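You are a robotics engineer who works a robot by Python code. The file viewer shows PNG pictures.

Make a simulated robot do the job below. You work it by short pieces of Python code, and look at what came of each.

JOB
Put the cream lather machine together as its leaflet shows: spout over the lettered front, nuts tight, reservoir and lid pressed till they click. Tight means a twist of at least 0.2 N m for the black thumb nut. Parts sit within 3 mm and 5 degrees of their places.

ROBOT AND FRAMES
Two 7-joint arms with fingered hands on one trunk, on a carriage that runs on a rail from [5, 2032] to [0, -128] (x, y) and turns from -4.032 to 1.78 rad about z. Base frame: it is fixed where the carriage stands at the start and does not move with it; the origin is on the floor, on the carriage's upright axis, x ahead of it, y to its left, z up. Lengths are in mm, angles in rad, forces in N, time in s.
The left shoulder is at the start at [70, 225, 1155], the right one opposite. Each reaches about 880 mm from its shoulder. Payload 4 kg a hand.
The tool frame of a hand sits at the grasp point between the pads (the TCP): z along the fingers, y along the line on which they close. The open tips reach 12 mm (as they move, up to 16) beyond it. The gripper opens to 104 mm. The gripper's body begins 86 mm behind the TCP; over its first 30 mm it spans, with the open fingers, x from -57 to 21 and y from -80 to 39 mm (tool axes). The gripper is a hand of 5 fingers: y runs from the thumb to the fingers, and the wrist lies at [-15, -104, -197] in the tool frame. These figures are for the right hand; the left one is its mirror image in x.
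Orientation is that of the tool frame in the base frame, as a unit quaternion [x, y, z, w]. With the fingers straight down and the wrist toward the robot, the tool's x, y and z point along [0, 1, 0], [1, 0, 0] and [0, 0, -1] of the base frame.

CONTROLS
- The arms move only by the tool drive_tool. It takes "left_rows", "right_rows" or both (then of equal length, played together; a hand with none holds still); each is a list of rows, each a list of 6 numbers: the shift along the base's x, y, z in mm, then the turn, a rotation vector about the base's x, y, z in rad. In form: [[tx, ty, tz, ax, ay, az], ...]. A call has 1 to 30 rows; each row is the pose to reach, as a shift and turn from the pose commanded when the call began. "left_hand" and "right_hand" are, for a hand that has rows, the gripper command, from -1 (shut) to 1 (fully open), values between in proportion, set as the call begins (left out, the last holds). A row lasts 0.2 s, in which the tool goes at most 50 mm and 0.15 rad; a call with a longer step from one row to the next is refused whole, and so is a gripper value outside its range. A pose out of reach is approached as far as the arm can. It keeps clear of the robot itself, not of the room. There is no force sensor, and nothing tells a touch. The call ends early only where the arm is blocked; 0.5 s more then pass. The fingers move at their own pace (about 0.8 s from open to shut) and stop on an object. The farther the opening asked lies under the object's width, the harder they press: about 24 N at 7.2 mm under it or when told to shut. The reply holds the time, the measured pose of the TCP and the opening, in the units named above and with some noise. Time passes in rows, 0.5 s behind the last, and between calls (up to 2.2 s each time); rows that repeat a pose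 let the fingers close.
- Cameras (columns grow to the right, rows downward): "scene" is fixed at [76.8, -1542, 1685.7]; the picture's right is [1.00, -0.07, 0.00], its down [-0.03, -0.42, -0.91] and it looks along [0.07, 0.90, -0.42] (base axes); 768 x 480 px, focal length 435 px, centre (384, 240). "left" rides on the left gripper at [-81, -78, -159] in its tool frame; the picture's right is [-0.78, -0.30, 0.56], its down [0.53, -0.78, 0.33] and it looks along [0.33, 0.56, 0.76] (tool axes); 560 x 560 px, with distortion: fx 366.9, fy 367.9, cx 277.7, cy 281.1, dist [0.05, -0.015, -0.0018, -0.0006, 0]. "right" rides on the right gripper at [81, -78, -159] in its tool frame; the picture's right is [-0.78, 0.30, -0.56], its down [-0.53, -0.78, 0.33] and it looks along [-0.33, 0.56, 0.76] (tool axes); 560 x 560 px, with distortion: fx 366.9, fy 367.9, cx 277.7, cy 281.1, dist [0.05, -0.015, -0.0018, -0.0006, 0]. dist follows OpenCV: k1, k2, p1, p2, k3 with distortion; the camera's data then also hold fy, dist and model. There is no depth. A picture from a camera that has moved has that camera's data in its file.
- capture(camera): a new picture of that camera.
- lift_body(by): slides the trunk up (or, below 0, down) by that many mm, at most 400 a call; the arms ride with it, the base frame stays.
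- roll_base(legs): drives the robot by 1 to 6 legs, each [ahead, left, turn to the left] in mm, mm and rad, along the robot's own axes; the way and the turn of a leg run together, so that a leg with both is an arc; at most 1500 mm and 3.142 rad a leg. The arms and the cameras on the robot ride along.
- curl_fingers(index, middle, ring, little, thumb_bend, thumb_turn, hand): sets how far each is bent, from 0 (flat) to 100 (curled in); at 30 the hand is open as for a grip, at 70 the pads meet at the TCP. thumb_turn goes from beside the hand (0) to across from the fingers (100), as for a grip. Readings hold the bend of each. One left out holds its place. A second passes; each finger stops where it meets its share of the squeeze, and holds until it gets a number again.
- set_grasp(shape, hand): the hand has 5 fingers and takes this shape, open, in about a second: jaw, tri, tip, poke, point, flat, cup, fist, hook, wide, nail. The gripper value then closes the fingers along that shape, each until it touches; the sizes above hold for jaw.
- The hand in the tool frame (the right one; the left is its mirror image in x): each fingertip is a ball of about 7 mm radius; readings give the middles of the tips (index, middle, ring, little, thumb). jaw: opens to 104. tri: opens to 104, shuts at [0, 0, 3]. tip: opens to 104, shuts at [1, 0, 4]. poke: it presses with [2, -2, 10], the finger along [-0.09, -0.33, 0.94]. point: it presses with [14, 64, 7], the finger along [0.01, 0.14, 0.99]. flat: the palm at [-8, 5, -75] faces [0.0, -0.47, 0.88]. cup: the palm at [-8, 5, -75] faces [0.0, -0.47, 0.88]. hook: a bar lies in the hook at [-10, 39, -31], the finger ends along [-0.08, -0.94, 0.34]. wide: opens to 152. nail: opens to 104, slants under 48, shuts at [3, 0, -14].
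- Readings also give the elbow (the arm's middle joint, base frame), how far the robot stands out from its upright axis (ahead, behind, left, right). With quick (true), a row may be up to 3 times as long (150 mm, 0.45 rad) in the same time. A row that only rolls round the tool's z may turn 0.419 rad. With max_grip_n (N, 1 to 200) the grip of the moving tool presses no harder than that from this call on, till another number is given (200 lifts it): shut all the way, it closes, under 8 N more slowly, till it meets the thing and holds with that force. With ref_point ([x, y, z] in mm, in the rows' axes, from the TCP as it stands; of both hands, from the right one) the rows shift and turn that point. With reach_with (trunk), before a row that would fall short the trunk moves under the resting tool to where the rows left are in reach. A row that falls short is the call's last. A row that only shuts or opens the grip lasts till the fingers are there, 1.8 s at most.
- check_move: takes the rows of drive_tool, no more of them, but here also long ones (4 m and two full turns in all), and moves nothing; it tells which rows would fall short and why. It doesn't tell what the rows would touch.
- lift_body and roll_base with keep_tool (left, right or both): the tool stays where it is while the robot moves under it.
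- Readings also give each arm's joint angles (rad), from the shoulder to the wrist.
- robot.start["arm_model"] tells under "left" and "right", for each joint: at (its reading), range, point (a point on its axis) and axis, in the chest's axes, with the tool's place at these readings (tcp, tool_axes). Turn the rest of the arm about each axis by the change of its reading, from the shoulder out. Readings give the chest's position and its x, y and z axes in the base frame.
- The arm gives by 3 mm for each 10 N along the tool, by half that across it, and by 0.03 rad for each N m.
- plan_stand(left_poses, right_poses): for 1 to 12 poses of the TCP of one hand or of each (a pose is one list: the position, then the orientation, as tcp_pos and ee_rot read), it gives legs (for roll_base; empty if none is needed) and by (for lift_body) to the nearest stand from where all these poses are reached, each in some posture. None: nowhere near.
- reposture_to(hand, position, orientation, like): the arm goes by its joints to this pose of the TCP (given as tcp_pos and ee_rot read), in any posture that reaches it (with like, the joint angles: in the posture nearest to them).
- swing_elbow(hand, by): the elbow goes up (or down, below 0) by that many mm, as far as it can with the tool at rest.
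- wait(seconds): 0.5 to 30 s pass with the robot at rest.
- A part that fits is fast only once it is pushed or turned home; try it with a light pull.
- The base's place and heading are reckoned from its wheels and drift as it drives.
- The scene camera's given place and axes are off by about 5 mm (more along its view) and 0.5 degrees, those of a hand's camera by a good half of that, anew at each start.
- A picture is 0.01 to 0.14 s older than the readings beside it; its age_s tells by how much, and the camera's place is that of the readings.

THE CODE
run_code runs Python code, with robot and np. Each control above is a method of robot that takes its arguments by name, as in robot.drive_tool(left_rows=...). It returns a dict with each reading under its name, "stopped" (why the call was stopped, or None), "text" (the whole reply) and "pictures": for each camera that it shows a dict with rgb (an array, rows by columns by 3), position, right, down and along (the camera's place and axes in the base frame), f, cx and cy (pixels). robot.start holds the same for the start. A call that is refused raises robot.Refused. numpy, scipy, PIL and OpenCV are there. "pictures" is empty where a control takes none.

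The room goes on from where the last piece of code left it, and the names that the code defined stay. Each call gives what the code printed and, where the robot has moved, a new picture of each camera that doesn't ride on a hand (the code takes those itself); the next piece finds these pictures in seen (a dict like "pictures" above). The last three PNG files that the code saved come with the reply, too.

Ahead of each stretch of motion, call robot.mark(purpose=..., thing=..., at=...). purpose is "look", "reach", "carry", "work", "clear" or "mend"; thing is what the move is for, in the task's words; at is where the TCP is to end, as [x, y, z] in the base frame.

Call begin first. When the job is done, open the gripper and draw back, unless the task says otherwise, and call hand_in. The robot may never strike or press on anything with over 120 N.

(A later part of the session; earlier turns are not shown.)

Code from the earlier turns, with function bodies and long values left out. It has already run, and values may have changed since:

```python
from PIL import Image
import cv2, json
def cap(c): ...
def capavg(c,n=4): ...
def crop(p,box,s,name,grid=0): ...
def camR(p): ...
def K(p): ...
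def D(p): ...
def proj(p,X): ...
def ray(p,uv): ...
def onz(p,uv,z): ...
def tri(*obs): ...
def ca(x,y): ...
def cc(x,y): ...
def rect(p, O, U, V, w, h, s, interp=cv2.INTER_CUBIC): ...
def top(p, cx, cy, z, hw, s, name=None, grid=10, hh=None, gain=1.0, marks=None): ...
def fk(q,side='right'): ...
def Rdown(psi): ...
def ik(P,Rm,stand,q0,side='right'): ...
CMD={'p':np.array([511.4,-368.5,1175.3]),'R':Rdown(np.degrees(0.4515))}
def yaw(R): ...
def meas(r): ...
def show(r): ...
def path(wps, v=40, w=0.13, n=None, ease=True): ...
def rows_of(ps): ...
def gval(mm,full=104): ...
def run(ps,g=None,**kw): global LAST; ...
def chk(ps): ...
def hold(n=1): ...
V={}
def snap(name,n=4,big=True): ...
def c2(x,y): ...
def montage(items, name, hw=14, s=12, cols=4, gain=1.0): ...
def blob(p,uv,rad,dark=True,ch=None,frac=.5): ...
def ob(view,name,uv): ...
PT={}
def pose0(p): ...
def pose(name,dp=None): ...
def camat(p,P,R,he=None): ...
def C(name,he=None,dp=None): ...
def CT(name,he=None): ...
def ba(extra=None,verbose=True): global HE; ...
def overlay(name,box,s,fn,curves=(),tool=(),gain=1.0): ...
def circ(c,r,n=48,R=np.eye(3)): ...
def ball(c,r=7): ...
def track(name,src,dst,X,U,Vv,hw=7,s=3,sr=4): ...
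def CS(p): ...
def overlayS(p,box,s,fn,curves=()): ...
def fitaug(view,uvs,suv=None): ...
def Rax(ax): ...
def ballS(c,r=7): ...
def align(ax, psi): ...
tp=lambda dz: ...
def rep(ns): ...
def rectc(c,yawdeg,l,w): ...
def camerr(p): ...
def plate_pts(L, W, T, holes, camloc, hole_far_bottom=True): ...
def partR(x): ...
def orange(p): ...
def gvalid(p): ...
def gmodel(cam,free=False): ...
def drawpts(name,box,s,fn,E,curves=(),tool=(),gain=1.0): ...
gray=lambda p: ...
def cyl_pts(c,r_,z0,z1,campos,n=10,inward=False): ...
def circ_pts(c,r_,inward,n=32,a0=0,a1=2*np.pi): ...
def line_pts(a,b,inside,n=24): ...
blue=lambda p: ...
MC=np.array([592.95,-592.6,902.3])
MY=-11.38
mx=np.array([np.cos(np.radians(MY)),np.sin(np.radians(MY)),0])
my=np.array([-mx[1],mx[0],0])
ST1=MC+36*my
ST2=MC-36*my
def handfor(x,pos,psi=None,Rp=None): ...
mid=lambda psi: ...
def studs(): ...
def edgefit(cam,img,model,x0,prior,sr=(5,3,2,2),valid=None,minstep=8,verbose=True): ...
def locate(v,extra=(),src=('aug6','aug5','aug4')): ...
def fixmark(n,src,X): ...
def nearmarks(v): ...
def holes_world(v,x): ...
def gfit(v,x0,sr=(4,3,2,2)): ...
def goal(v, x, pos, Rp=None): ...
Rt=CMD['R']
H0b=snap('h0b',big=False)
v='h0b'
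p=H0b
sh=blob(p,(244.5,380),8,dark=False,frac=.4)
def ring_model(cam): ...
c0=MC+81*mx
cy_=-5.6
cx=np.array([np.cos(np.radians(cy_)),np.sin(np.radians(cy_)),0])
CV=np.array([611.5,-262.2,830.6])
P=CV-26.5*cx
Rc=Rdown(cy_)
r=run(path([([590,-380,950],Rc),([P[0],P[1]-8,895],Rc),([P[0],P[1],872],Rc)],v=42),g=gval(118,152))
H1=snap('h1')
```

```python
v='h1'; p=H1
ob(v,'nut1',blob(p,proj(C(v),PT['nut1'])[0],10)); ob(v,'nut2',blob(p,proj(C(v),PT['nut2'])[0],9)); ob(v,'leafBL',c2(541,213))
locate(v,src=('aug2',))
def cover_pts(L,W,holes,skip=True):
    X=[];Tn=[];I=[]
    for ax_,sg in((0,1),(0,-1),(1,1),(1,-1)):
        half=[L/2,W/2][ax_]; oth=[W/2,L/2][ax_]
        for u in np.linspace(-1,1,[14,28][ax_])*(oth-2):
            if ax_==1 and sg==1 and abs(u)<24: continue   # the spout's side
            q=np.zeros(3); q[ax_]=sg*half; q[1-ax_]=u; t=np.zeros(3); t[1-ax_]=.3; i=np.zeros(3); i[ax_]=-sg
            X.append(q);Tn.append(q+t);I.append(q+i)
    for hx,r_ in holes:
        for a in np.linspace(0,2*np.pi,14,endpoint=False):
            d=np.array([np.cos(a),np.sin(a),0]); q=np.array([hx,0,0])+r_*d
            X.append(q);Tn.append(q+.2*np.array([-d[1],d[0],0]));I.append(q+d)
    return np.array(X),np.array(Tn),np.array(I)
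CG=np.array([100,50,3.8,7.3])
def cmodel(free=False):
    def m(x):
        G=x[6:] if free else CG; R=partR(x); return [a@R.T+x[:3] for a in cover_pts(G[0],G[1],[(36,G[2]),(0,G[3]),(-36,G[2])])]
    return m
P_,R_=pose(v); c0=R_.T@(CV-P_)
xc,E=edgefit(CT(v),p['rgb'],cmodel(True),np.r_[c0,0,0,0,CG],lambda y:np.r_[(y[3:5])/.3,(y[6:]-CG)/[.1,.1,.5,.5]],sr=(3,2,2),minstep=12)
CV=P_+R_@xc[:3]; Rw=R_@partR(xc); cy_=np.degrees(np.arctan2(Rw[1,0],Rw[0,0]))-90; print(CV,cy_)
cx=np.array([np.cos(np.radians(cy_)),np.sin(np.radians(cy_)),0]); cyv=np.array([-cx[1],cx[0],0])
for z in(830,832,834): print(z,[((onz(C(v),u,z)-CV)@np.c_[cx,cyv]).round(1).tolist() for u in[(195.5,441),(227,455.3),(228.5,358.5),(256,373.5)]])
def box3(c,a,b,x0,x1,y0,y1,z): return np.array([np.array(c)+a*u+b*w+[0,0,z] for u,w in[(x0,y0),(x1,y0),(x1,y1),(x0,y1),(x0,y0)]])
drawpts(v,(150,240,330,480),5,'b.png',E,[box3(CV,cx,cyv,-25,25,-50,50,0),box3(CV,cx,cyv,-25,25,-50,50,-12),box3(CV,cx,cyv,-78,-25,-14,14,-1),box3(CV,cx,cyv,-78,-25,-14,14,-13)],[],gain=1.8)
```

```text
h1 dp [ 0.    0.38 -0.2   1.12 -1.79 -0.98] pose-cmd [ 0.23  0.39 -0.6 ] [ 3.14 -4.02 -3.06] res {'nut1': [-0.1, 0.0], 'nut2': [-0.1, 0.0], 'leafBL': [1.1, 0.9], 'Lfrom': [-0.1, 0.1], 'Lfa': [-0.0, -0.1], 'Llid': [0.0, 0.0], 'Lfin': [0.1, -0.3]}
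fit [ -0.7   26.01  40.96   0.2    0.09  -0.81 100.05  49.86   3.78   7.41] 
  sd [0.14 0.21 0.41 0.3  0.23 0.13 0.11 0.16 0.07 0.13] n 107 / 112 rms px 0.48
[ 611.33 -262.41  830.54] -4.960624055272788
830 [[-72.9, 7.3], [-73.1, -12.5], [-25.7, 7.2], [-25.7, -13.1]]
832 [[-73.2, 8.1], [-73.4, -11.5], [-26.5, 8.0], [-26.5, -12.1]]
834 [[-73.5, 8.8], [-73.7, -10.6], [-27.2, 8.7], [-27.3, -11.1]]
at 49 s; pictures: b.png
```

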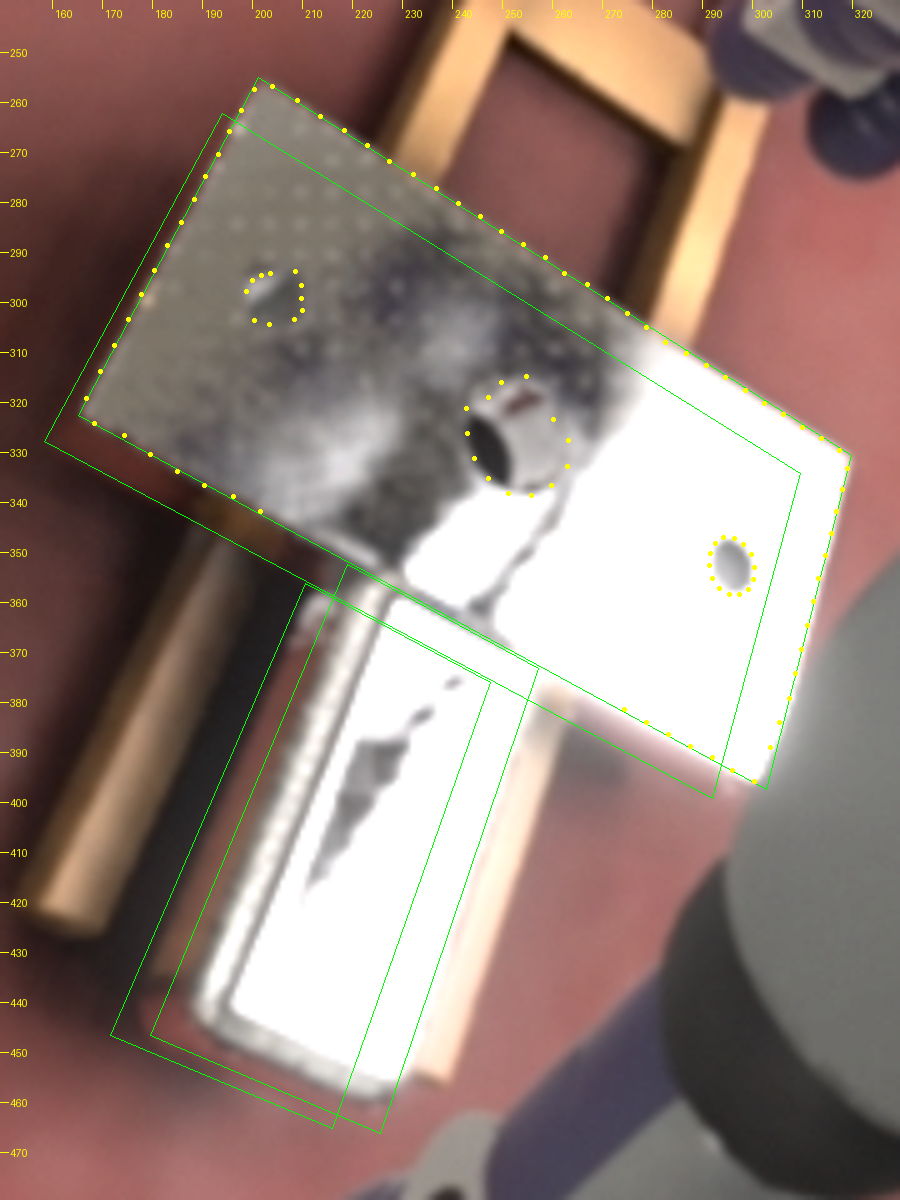

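```python
bias=pose('h1')[0]-CMD['p']; dR=CMD['R']@pose('h1')[1].T
Rc=Rdown(cy_); P=CV-26*cx+[0,0,-1.0]-Rc@np.array([-1.5,0,0])-bias*.7
robot.mark(purpose='reach',thing='spout cover',at=P.tolist())
r=run(path([(P+[0,0,18],Rc),(P,Rc)],v=14),g=gval(112,152))
H2=snap('h2',big=False)
overlay('h2',(170,190,370,510),4,'b.png',[box3(CV,cx,cyv,-25,25,-50,50,0),box3(CV,cx,cyv,-74,-25,-10,10,6)],[ball(x) for x in H2['tips']],gain=1.5)
```

```text
t 50.3 stop None tcp [ 584.6 -259.2  829.4] err [-0.8  -0.26 -0.56] rot err mrad [ 1.35 -1.47  0.29] yaw -4.9 open 113.6
  tips [[6.6, 61.4, 0.8], [-11.6, 62.8, 2.3], [-28.2, 63.8, -2.0], [-43.3, 60.9, -22.2], [0.5, -63.2, -0.7]] q [0.115, 1.042, -0.293, 2.164, 0.45, -1.484, 1.171] elbow [322.4, -539.0, 984.4] chest z 1156.1
at 50 s; pictures: scene, b.png
```

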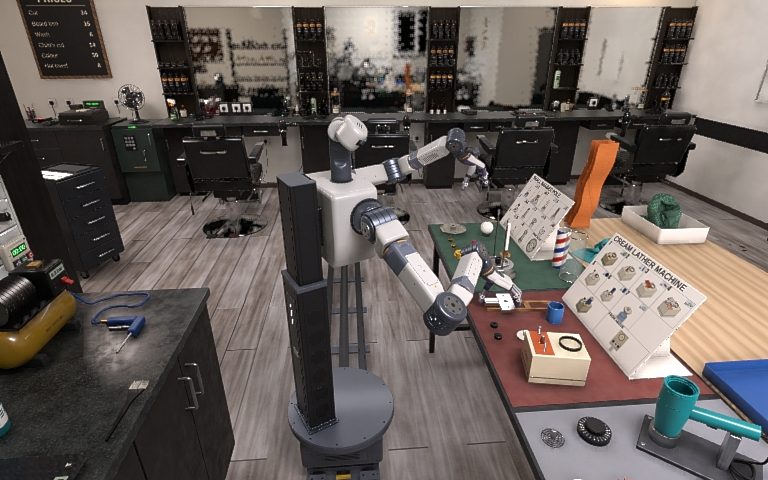

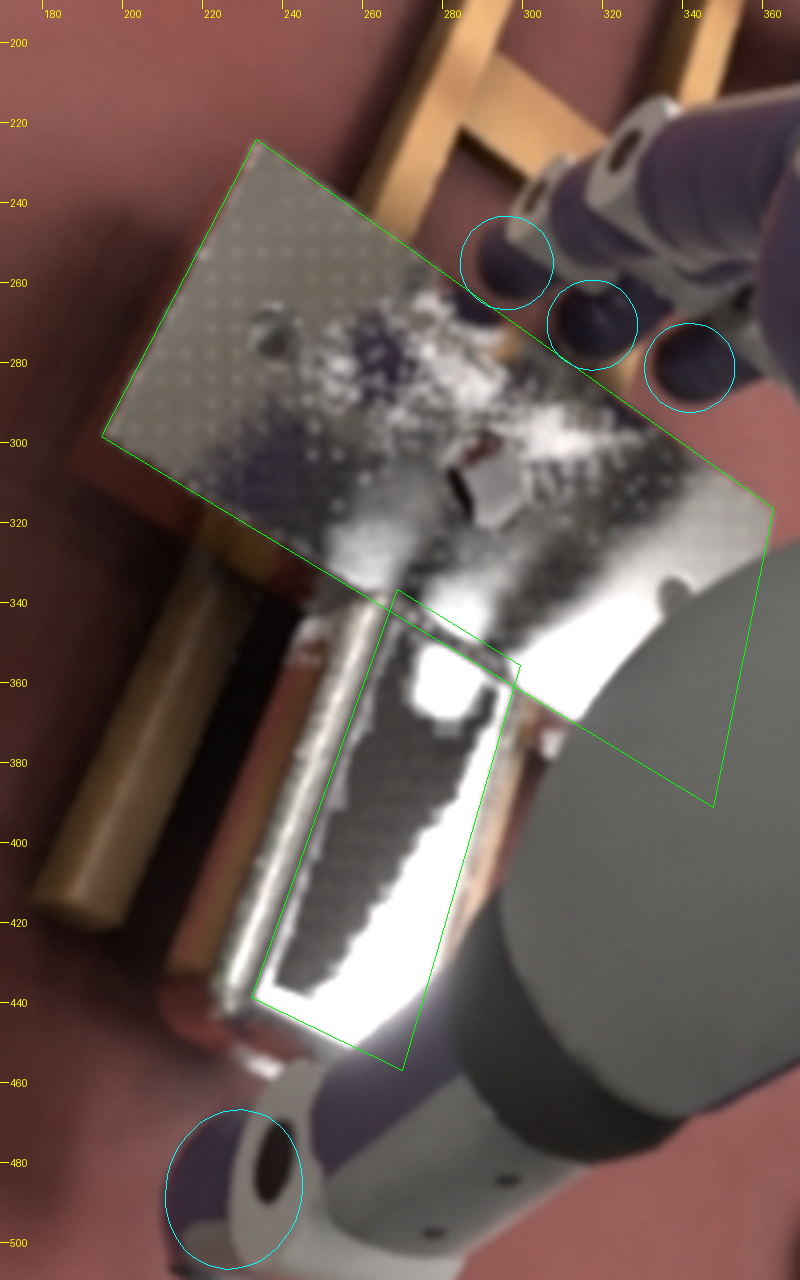

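```python
P=CMD['p']+[0,0,-1]
r=run([(P,Rc)]*2,g=gval(92,152),max_grip_n=200); print(r['right_bend'])
H3=snap('h3',n=2,big=False)
overlay('h3',(170,190,370,510),4,'b.png',[box3(CV,cx,cyv,-25,25,-50,50,0),box3(CV,cx,cyv,-74,-25,-10,10,6)],[ball(x) for x in H3['tips']],gain=1.5)
P_,R_=pose('h3'); c0=R_.T@(CV-P_); print(c0)
```

```text
t 51.2 stop None tcp [ 584.5 -258.9  830.9] err [-0.9   0.04  1.94] rot err mrad [-0.12 -2.83  0.29] yaw -4.9 open 98.5
  tips [[6.0, 58.6, 2.3], [-11.1, 57.4, 3.9], [-28.2, 57.3, -0.1], [-43.9, 53.3, -17.0], [0.8, -56.0, 3.6]] q [0.115, 1.044, -0.293, 2.166, 0.449, -1.484, 1.173] elbow [322.4, -539.0, 984.4] chest z 1154.3
[32.0, 31.0, 32.0, 35.0, 35.0, 97.0]
[-1.2  26.5  -0.77]
at 51 s; pictures: scene, b.png
```

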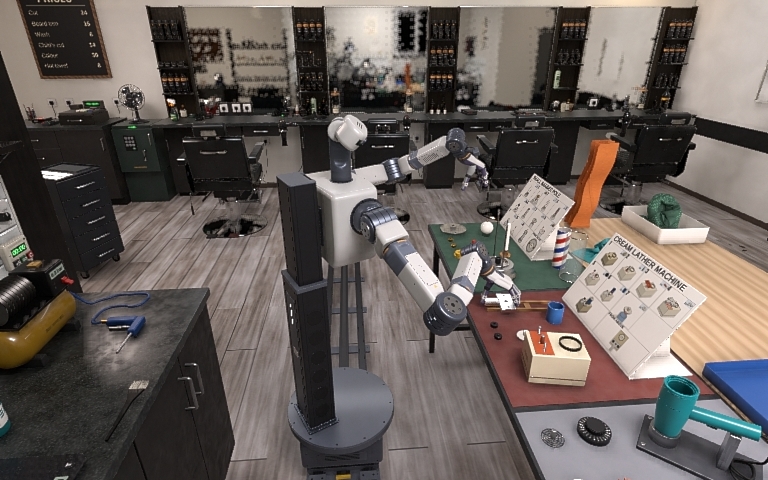

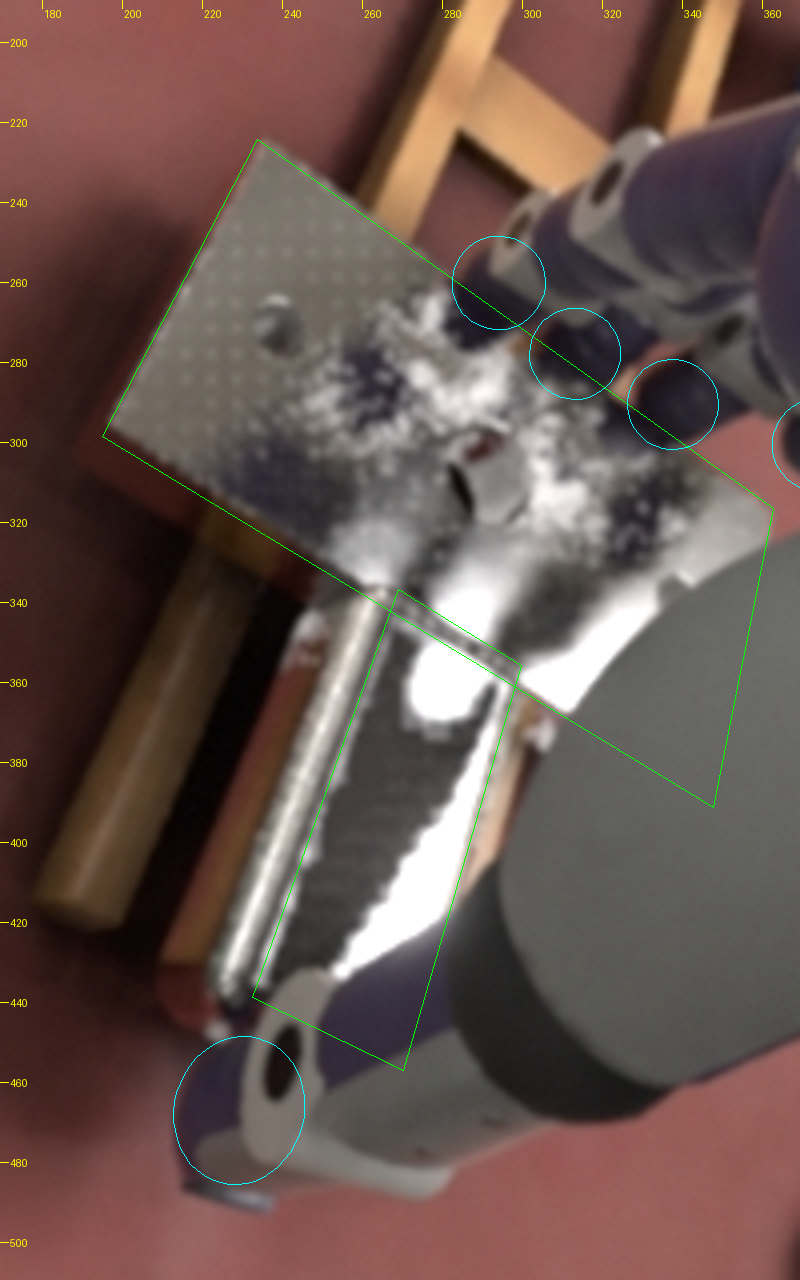

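```python
robot.mark(purpose='carry',thing='spout cover',at=(MC-26*mx+[0,0,13]).tolist())
P=CMD['p'].copy()
r=run([(P+[0,0,z],Rc) for z in(4,10,19,29,36)])
H4=snap('h4',n=3,big=False)
def handmask(poly):
    hm=np.zeros((560,560),np.uint8)
    for q in poly: cv2.fillPoly(hm,[np.array(q)],1)
    return lambda E,n: hm[np.clip(E[:,1].astype(int),0,559),np.clip(E[:,0].astype(int),0,559)]==0
cvalid=handmask([[[365,318],[335,334],[312,360],[296,385],[290,400],[400,450],[400,318]],[[278,240],[278,270],[345,312],[352,300],[345,260]]])
CG=np.array([100,50,3.8,7.4])
def cfit(v,x0,sr=(4,3,2,2)): return edgefit(CT(v),V[v]['rgb'],cmodel(),x0,lambda y:np.r_[(y[2]-x0[2])/1.,(y[3:5]-x0[3:5])/2],sr=sr,minstep=12,valid=cvalid)
xc3,E=cfit('h3',np.r_[c0,0,0,0])
xc,E=cfit('h4',xc3)
def cover_wire(x):
    R=partR(x); ex=np.array([1.,0,0]); ey=np.array([0,1.,0])
    return [c@R.T+x[:3] for c in [box3([0,0,0],ex,ey,-50,50,-25,25,0),box3([0,0,0],ex,ey,-50,50,-25,25,-12),box3([0,0,0],ex,ey,-10,10,28,74,6),circ([36,0,0],3.8),circ([0,0,0],7.4),circ([-36,0,0],3.8)]]
drawpts('h4',(170,190,370,510),4,'b.png',E,[],cover_wire(xc),gain=1.5)
```

```text
t 52.7 stop None tcp [ 585.  -259.5  865.8] err [-0.4  -0.56  0.84] rot err mrad [-0.12 -2.83  0.29] yaw -4.9 open 92.0
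  tips [[6.2, 52.8, 4.2], [-11.4, 53.2, 4.0], [-27.7, 53.0, 0.3], [-43.9, 53.3, -17.0], [0.4, -53.0, 2.9]] q [0.175, 1.065, -0.257, 2.206, 0.525, -1.564, 1.152] elbow [332.5, -539.4, 996.0] chest z 1156.2
fit [-1.33 27.05 -0.77  0.31  0.14  0.94] 
  sd [0.14 0.3  0.43 0.34 0.32 0.2 ] n 59 / 112 rms px 0.52
fit [ 3.83 23.08 -6.54  0.34  0.3  -1.03] 
  sd [0.21 0.69 0.82 0.87 0.69 0.35] n 28 / 112 rms px 0.6
at 53 s; pictures: scene, b.png
```

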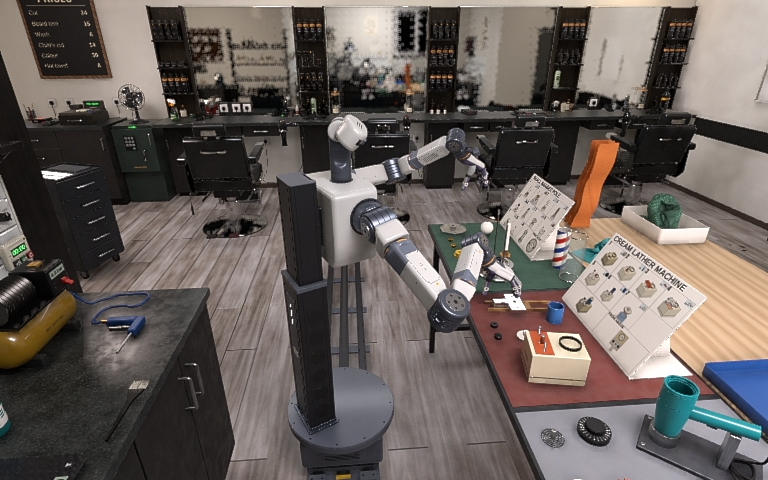

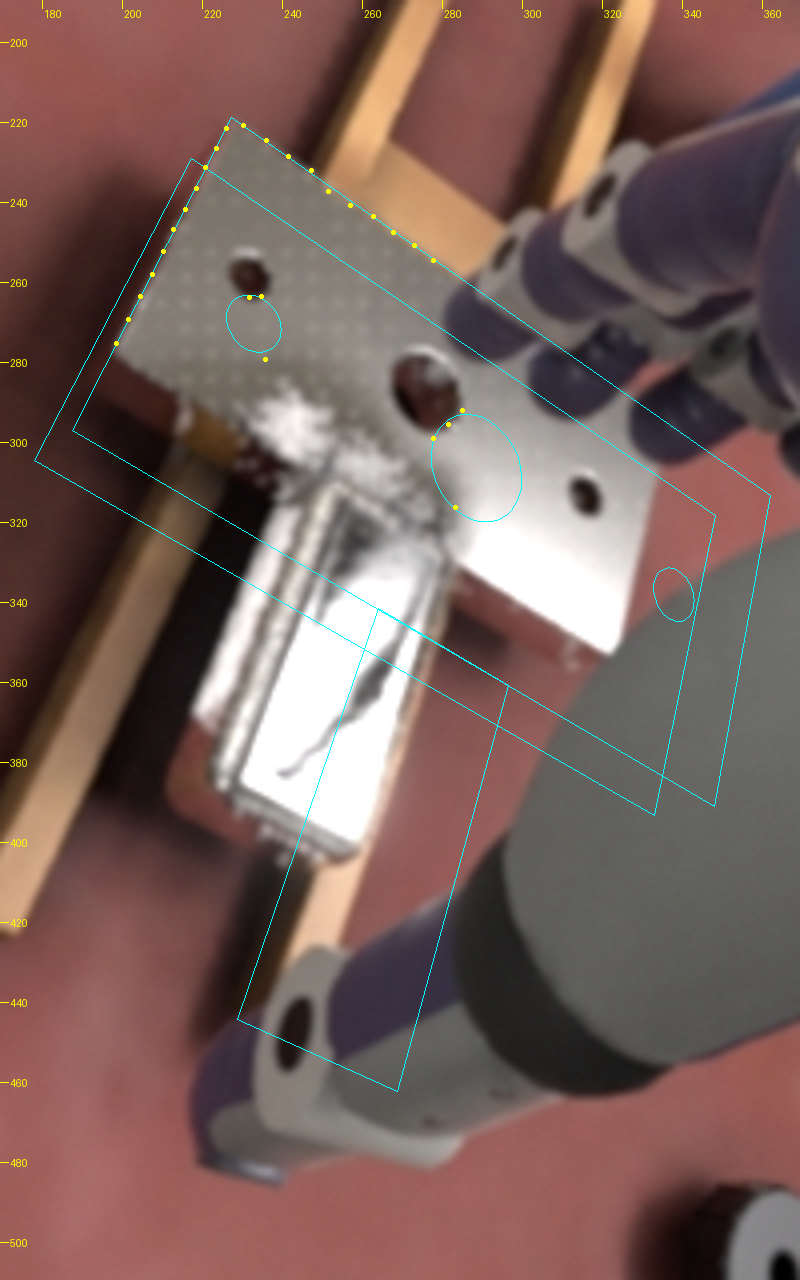

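```python
v='h4'; p=H4
ob(v,'nut1',blob(p,proj(C(v),PT['nut1'])[0],10)); ob(v,'nut2',blob(p,proj(C(v),PT['nut2'])[0],9)); locate(v,src=('aug2',))
print(onz(C(v),(276,286.5),830.5),onz(C(v),(231.7,257.5),830.5),onz(C(v),(316,313.3),830.5))
P_,R_=pose(v); c0=R_.T@(onz(C(v),(276,286.5),830.5)-P_)
xc,E=edgefit(CT(v),p['rgb'],cmodel(),np.r_[c0,0,0,0],lambda y:np.r_[y[3:5]/2],sr=(4,3,2,2),minstep=12,valid=handmask([[[280,240],[276,280],[340,312],[352,300],[345,260]],[[365,318],[335,334],[312,360],[400,450]]]))
CV=P_+R_@xc[:3]; Rw=R_@partR(xc); cy_=np.degrees(np.arctan2(Rw[1,0],Rw[0,0]))-90; print(CV,cy_,Rw[:,2])
cx=np.array([np.cos(np.radians(cy_)),np.sin(np.radians(cy_)),0]); cyv=np.array([-cx[1],cx[0],0])
drawpts(v,(170,190,370,430),5,'b.png',E,[],cover_wire(xc),gain=1.4)
# rack: crossbar corners and rail ends
print('bar far-left',tri((C('aug1'),c2(187,453)),(C('aug2'),c2(234,360)),(C('h1'),c2(521,456)),(C('g0'),c2(324,178))))
print('rail L end',tri((C('aug1'),c2(260,313)),(C('aug2'),c2(318,200)),(C('h1'),c2(566,311))))
ims=[top(C(k),690,-270,z,45,5,None,10,hh=40,gain=1.4) for z in(812,818.5) for k in ['aug1','h1','g0']]
M=Image.new('RGB',(1350,800)); [M.paste(im,((i%3)*450,(i//3)*400)) for i,im in enumerate(ims)]; M.save('a.png')
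```

```text
h4 dp [ 0.6   0.84 -0.01  1.92 -1.52  0.97] pose-cmd [0.44 0.61 0.33] [ 1.86 -2.93  1.12] res {'nut1': [0.0, 0.1], 'nut2': [-0.1, -0.1], 'Lfrom': [-0.2, 0.1], 'Lfa': [0.0, -0.1], 'Lfin': [0.2, -0.1]}
[ 643.48 -266.38  830.5 ] [ 645.97 -230.26  830.5 ] [ 640.54 -302.52  830.5 ]
fit [-3.42 57.32 34.9   0.9  -0.05 -0.96] 
  sd [0.17 0.37 0.52 0.38 0.35 0.22] n 86 / 112 rms px 0.5
[ 642.76 -266.56  830.54] -3.9387949118498256 [ 0.01 -0.    1.  ]
bar far-left (array([ 701.47, -253.04,  813.  ]), array([0.16, 0.34, 1.35, 0.99]))
rail L end (array([ 783.35, -251.55,  816.27]), array([0.27, 0.46, 0.68]))
at 53 s; pictures: b.png, a.png
```

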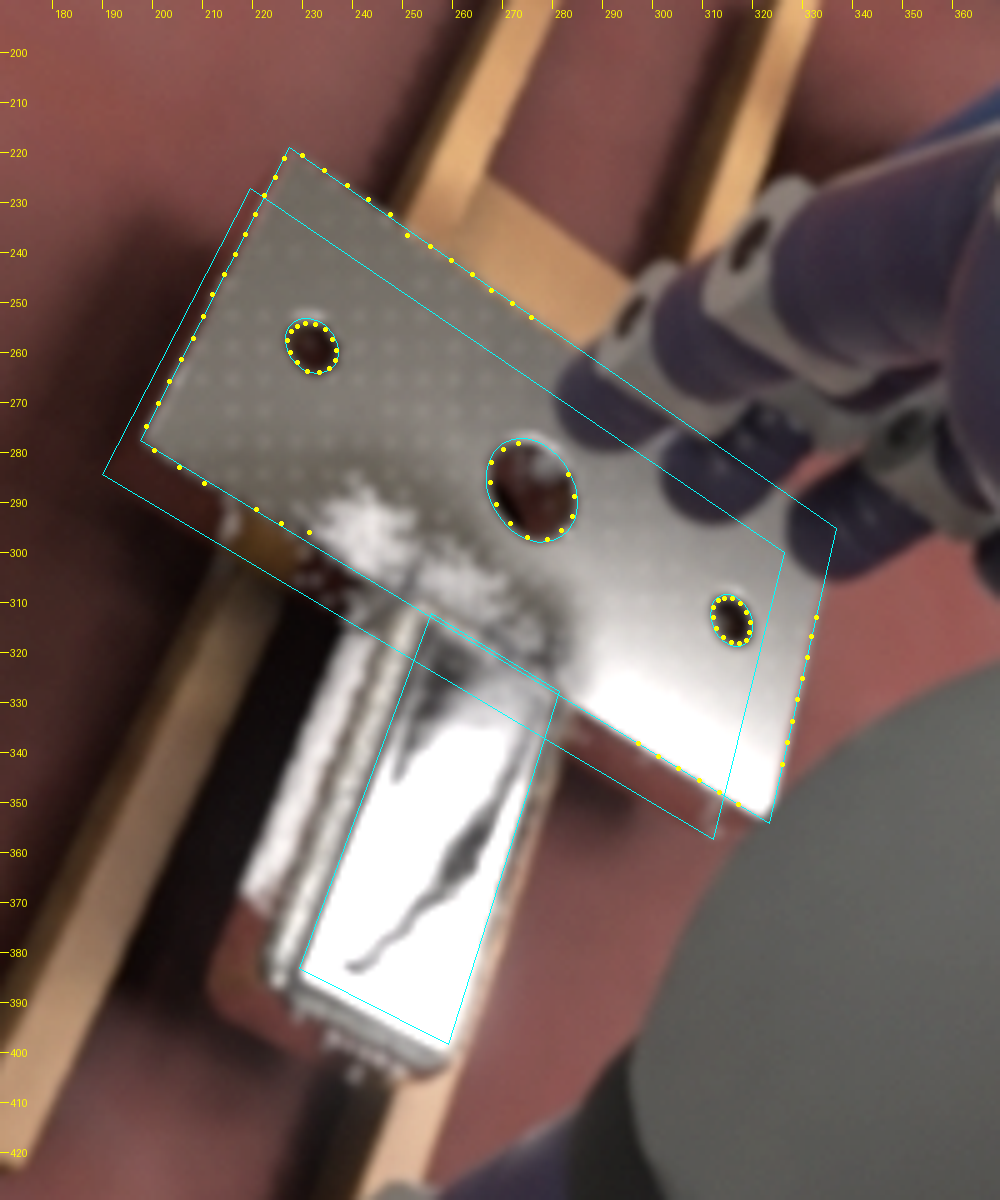

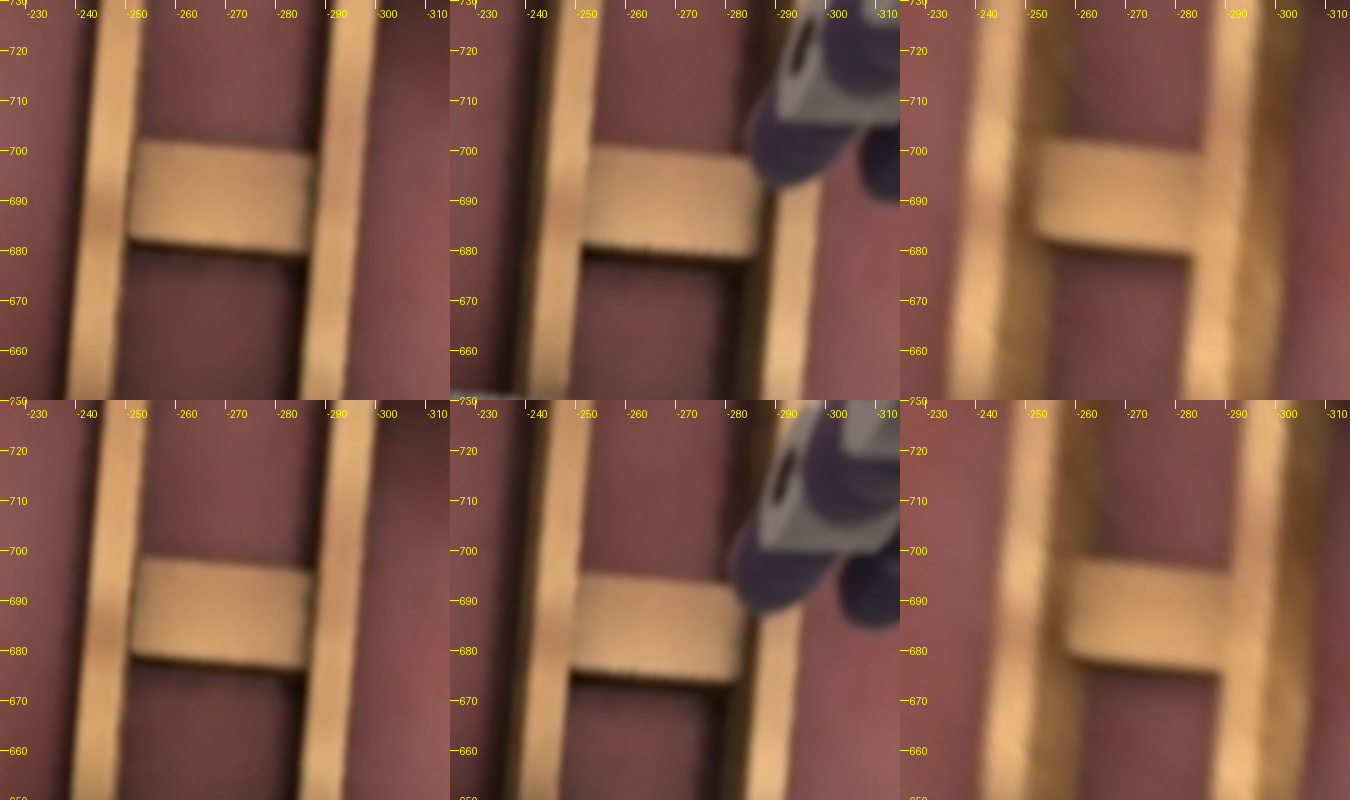

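```python
robot.mark(purpose='mend',thing='spout cover',at=(CV-26*cx+[0,0,-5]).tolist())
r=robot.curl_fingers(index=25,middle=25,ring=95,little=95,thumb_bend=25,hand='right'); LAST=r; show(r); print(r['right_bend'])
H5=snap('h5',n=2)
```

```text
t 54.0 stop None tcp [ 584.8 -259.3  865.5] err [-0.6  -0.36  0.54] rot err mrad [ 1.35 -1.47  0.29] yaw -4.9 open 114.7
  tips [[7.1, 65.3, -0.5], [-10.6, 66.9, 3.3], [-26.9, 7.1, -5.8], [-38.9, 4.3, -10.7], [-0.8, -62.8, -1.0]] q [0.175, 1.065, -0.258, 2.204, 0.525, -1.564, 1.152] elbow [332.5, -539.4, 996.0] chest z 1156.2
[26.0, 25.0, 72.0, 71.0, 33.0, 98.0]
at 54 s; pictures: scene, a.png
```

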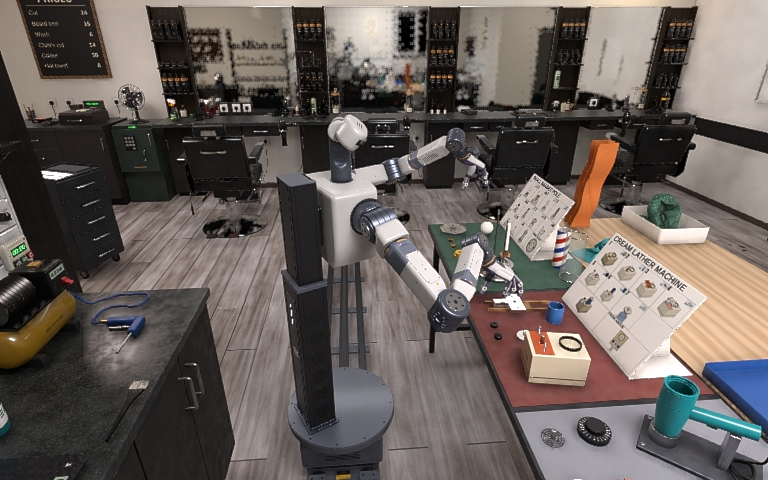

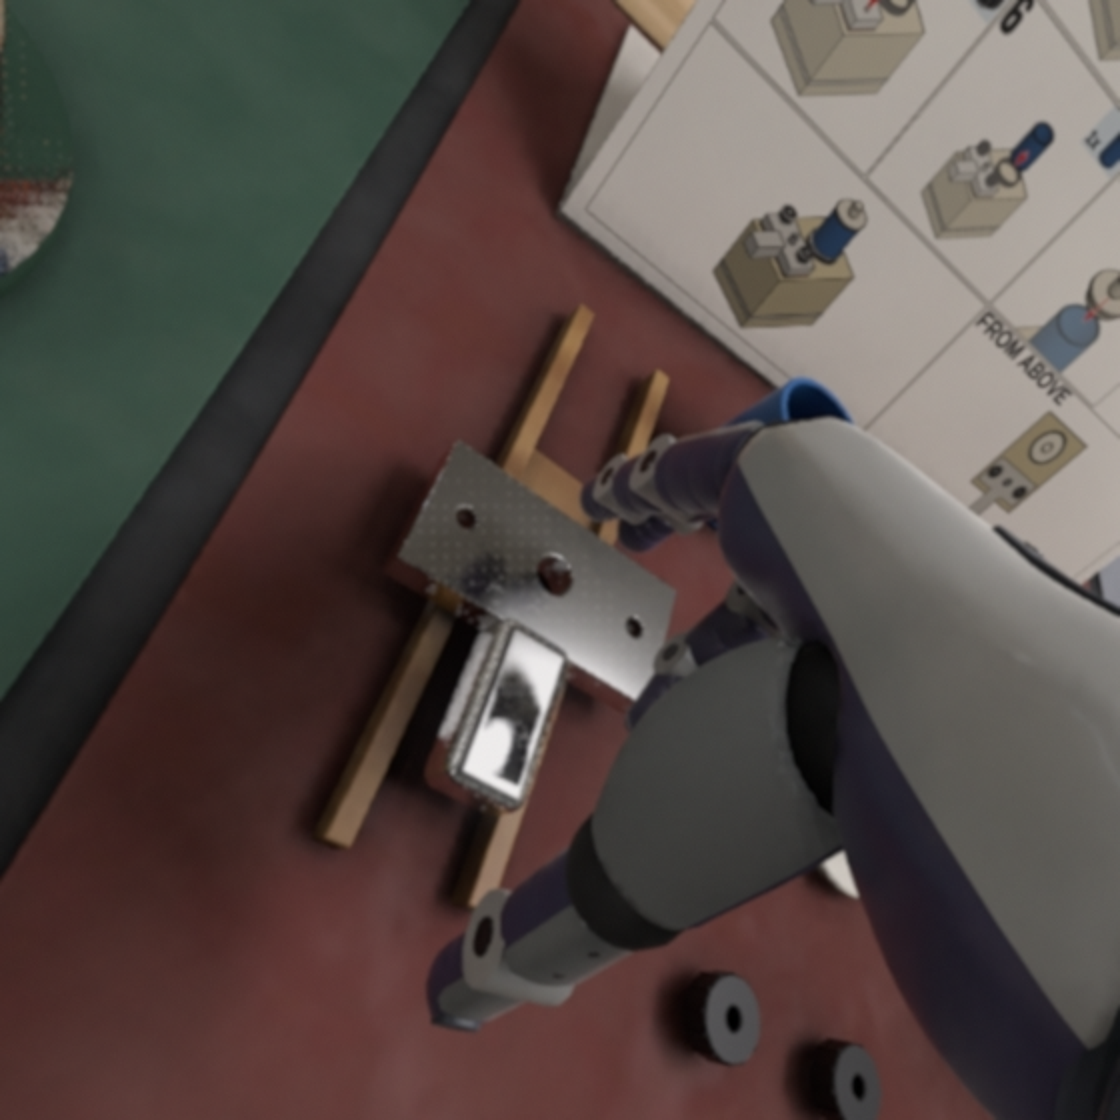

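```python
bias=pose('h4')[0]-CMD['p']
Rc=Rdown(cy_); Pg=CV-26*cx+[0,0,-5]-Rc@np.array([-1.8,1.2,0])-bias*.7; print(Pg)
r=run(path([(Pg+[-4,0,32],Rc),(Pg+[0,0,22],Rc)],v=16)); print(r['right_bend'])
H6=snap('h6',n=2,big=False)
overlay('h6',(170,190,370,510),4,'b.png',[box3(CV,cx,cyv,-25,25,-50,50,0),box3(CV,cx,cyv,-74,-25,-10,10,6)],[ball(x) for x in H6['tips']],gain=1.5)
```

```text
[ 615.44 -263.32  825.31]
t 55.4 stop None tcp [ 615.4 -264.2  846.3] err [-0.04 -0.88 -1.01] rot err mrad [ 1.37 -1.46  2.24] yaw -3.8 open 114.7
  tips [[7.1, 65.3, -0.5], [-10.6, 66.9, 3.3], [-23.7, -21.3, -37.5], [-38.8, 1.6, -11.1], [-0.8, -62.8, -1.0]] q [0.201, 1.04, -0.281, 2.086, 0.518, -1.473, 1.077] elbow [337.6, -533.9, 988.4] chest z 1156.2
[26.0, 25.0, 88.0, 71.0, 25.0, 98.0]
at 55 s; pictures: scene, b.png
```

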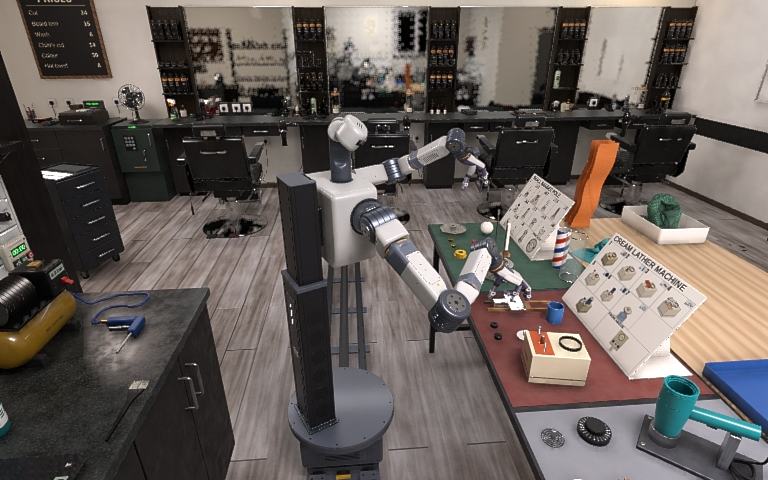

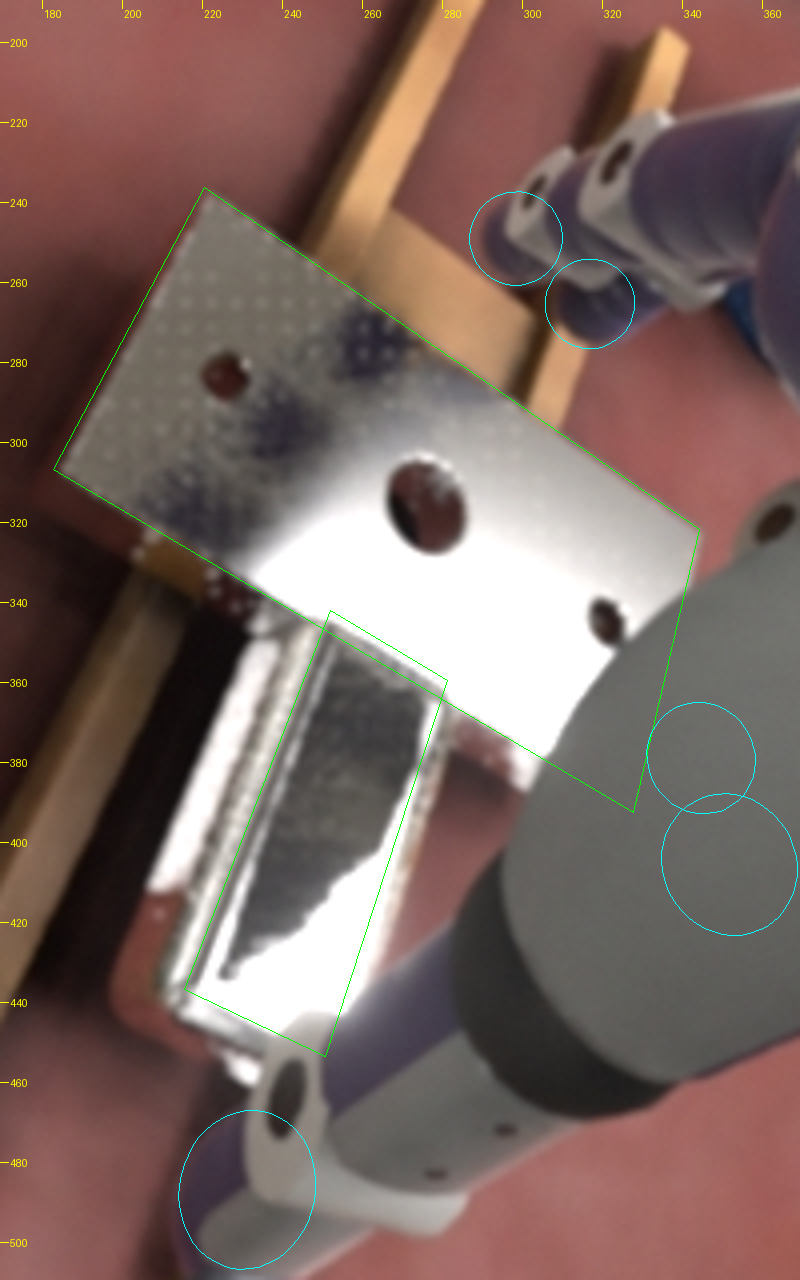

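```python
r=robot.curl_fingers(ring=95,little=95,hand='right'); LAST=r; show(r); print(r['right_bend'])
```

```text
t 56.6 stop None tcp [ 615.4 -264.3  846.3] err [-0.04 -0.98 -1.01] rot err mrad [-1.46 -1.37  2.24] yaw -3.8 open 114.7
  tips [[7.1, 65.3, -0.5], [-10.6, 66.9, 3.3], [-23.5, -14.9, -53.0], [-39.7, 4.0, -10.1], [-0.8, -62.8, -1.0]] q [0.201, 1.04, -0.281, 2.086, 0.517, -1.473, 1.079] elbow [338.4, -534.0, 987.1] chest z 1156.2
[26.0, 25.0, 95.0, 70.0, 27.0, 98.0]
at 57 s; pictures: scene
```

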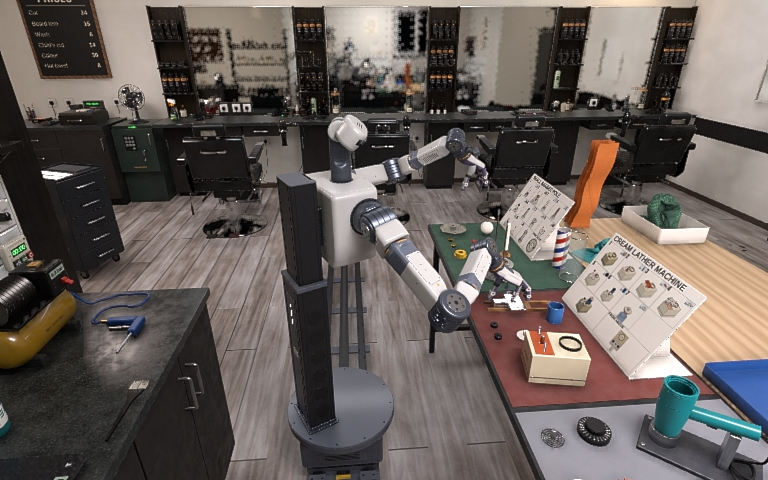

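```python
r=robot.curl_fingers(little=25,hand='right'); LAST=r; show(r); print(r['right_bend'])
```

```text
t 57.9 stop None tcp [ 615.4 -264.3  846.3] err [-0.04 -0.98 -1.01] rot err mrad [-1.46 -1.37  2.24] yaw -3.8 open 114.7
  tips [[7.1, 65.3, -0.5], [-10.6, 66.9, 3.3], [-24.7, -13.8, -53.9], [-38.9, 24.2, -8.4], [-0.8, -62.8, -1.0]] q [0.201, 1.04, -0.281, 2.086, 0.517, -1.473, 1.079] elbow [338.4, -534.0, 987.1] chest z 1156.2
[26.0, 25.0, 95.0, 56.0, 27.0, 98.0]
at 58 s; pictures: scene
```

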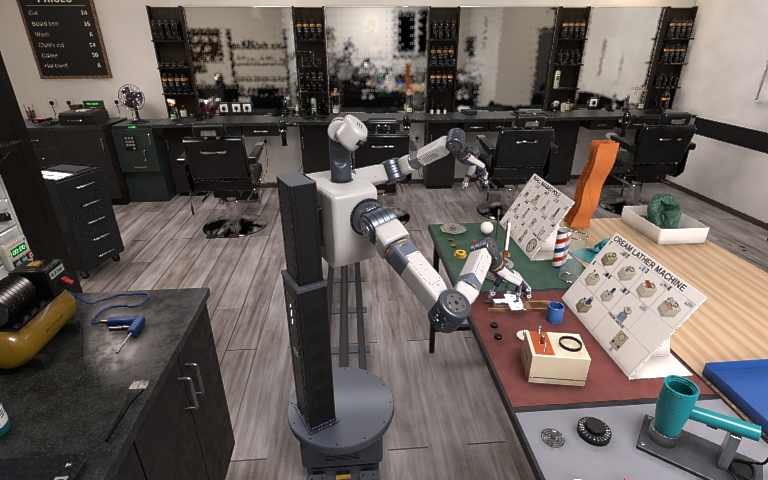

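```python
r=run([(Pg+[0,0,z],Rc) for z in(20,17,14,12)]); print(r['right_bend'])
H7=snap('h7',n=2)
```

```text
t 59.3 stop None tcp [ 615.  -264.3  837.3] err [-0.44 -0.98 -0.01] rot err mrad [-1.46 -1.37  2.24] yaw -3.8 open 114.7
  tips [[7.1, 65.3, -0.5], [-10.6, 66.9, 3.3], [-24.3, -14.3, -53.8], [-42.4, 52.0, -16.9], [-0.8, -62.8, -1.0]] q [0.187, 1.033, -0.288, 2.073, 0.499, -1.452, 1.08] elbow [333.8, -531.2, 984.6] chest z 1156.2
[26.0, 25.0, 95.0, 35.0, 27.0, 98.0]
at 59 s; pictures: scene, a.png
```

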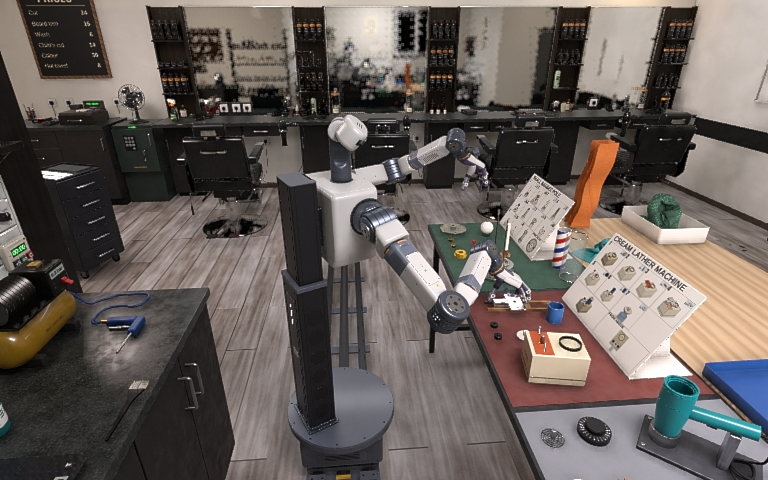

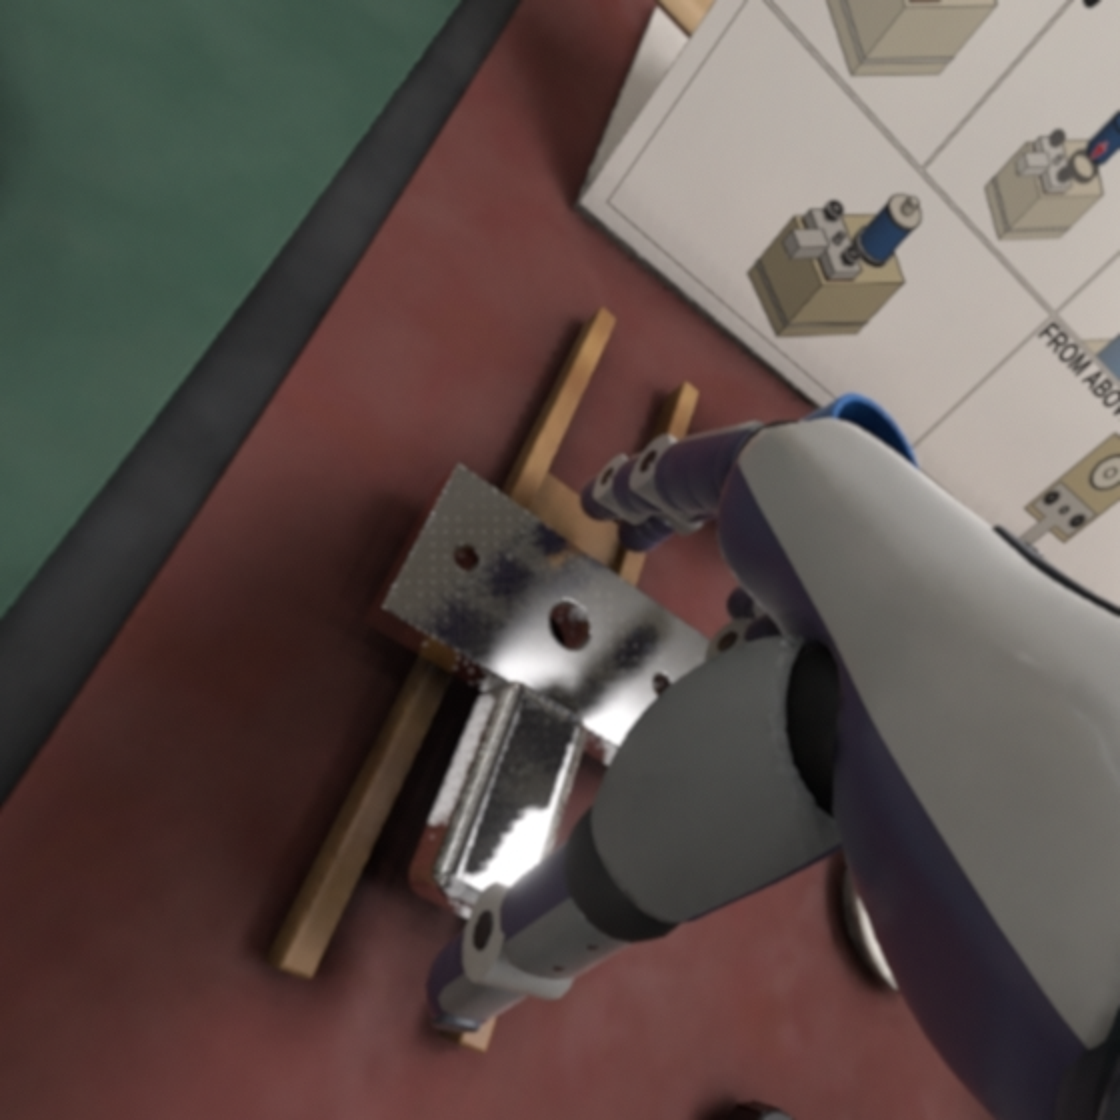

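```python
r=run([(Pg+[0,0,z],Rc) for z in(7,2.5,0)]); print(r['right_bend'])
H8=snap('h8',n=2,big=False)
overlay('h8',(170,190,370,510),3.5,'a.png',[box3(CV,cx,cyv,-25,25,-50,50,0),box3(CV,cx,cyv,-74,-25,-10,10,6)],[ball(x) for x in H8['tips']],gain=1.5)
if meas(r)[0][2]-CMD['p'][2]<1.5:
    r=robot.curl_fingers(index=42,middle=42,thumb_bend=45,hand='right'); LAST=r; show(r); print(r['right_bend'])
    H9=snap('h9',n=2,big=False)
    overlay('h9',(170,190,370,510),3.5,'b.png',[box3(CV,cx,cyv,-25,25,-50,50,0),box3(CV,cx,cyv,-74,-25,-10,10,6)],[ball(x) for x in H9['tips']],gain=1.5)
```

```text
t 60.2 stop None tcp [ 615.7 -263.7  825.4] err [ 0.26 -0.38  0.09] rot err mrad [-1.46 -1.37  2.24] yaw -3.8 open 114.7
  tips [[7.1, 65.3, -0.5], [-10.6, 66.9, 3.3], [-24.3, -14.3, -53.8], [-45.5, 61.2, -21.2], [-0.8, -62.8, -1.0]] q [0.169, 1.021, -0.298, 2.058, 0.475, -1.428, 1.084] elbow [327.0, -533.3, 980.3] chest z 1156.2
[26.0, 25.0, 95.0, 25.0, 27.0, 98.0]
t 61.3 stop None tcp [ 616.  -263.1  824.4] err [ 0.56  0.22 -0.91] rot err mrad [ 1.27 -4.29  2.24] yaw -3.8 open 104.7
  tips [[7.0, 51.6, 3.7], [-12.4, 52.2, 6.0], [-24.3, -14.3, -53.8], [-45.5, 61.2, -21.2], [-0.4, -68.3, -2.2]] q [0.169, 1.021, -0.298, 2.059, 0.475, -1.428, 1.086] elbow [327.0, -533.3, 980.3] chest z 1156.2
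[36.0, 35.0, 95.0, 25.0, 7.0, 97.0]
at 61 s; pictures: scene, a.png, b.png
```

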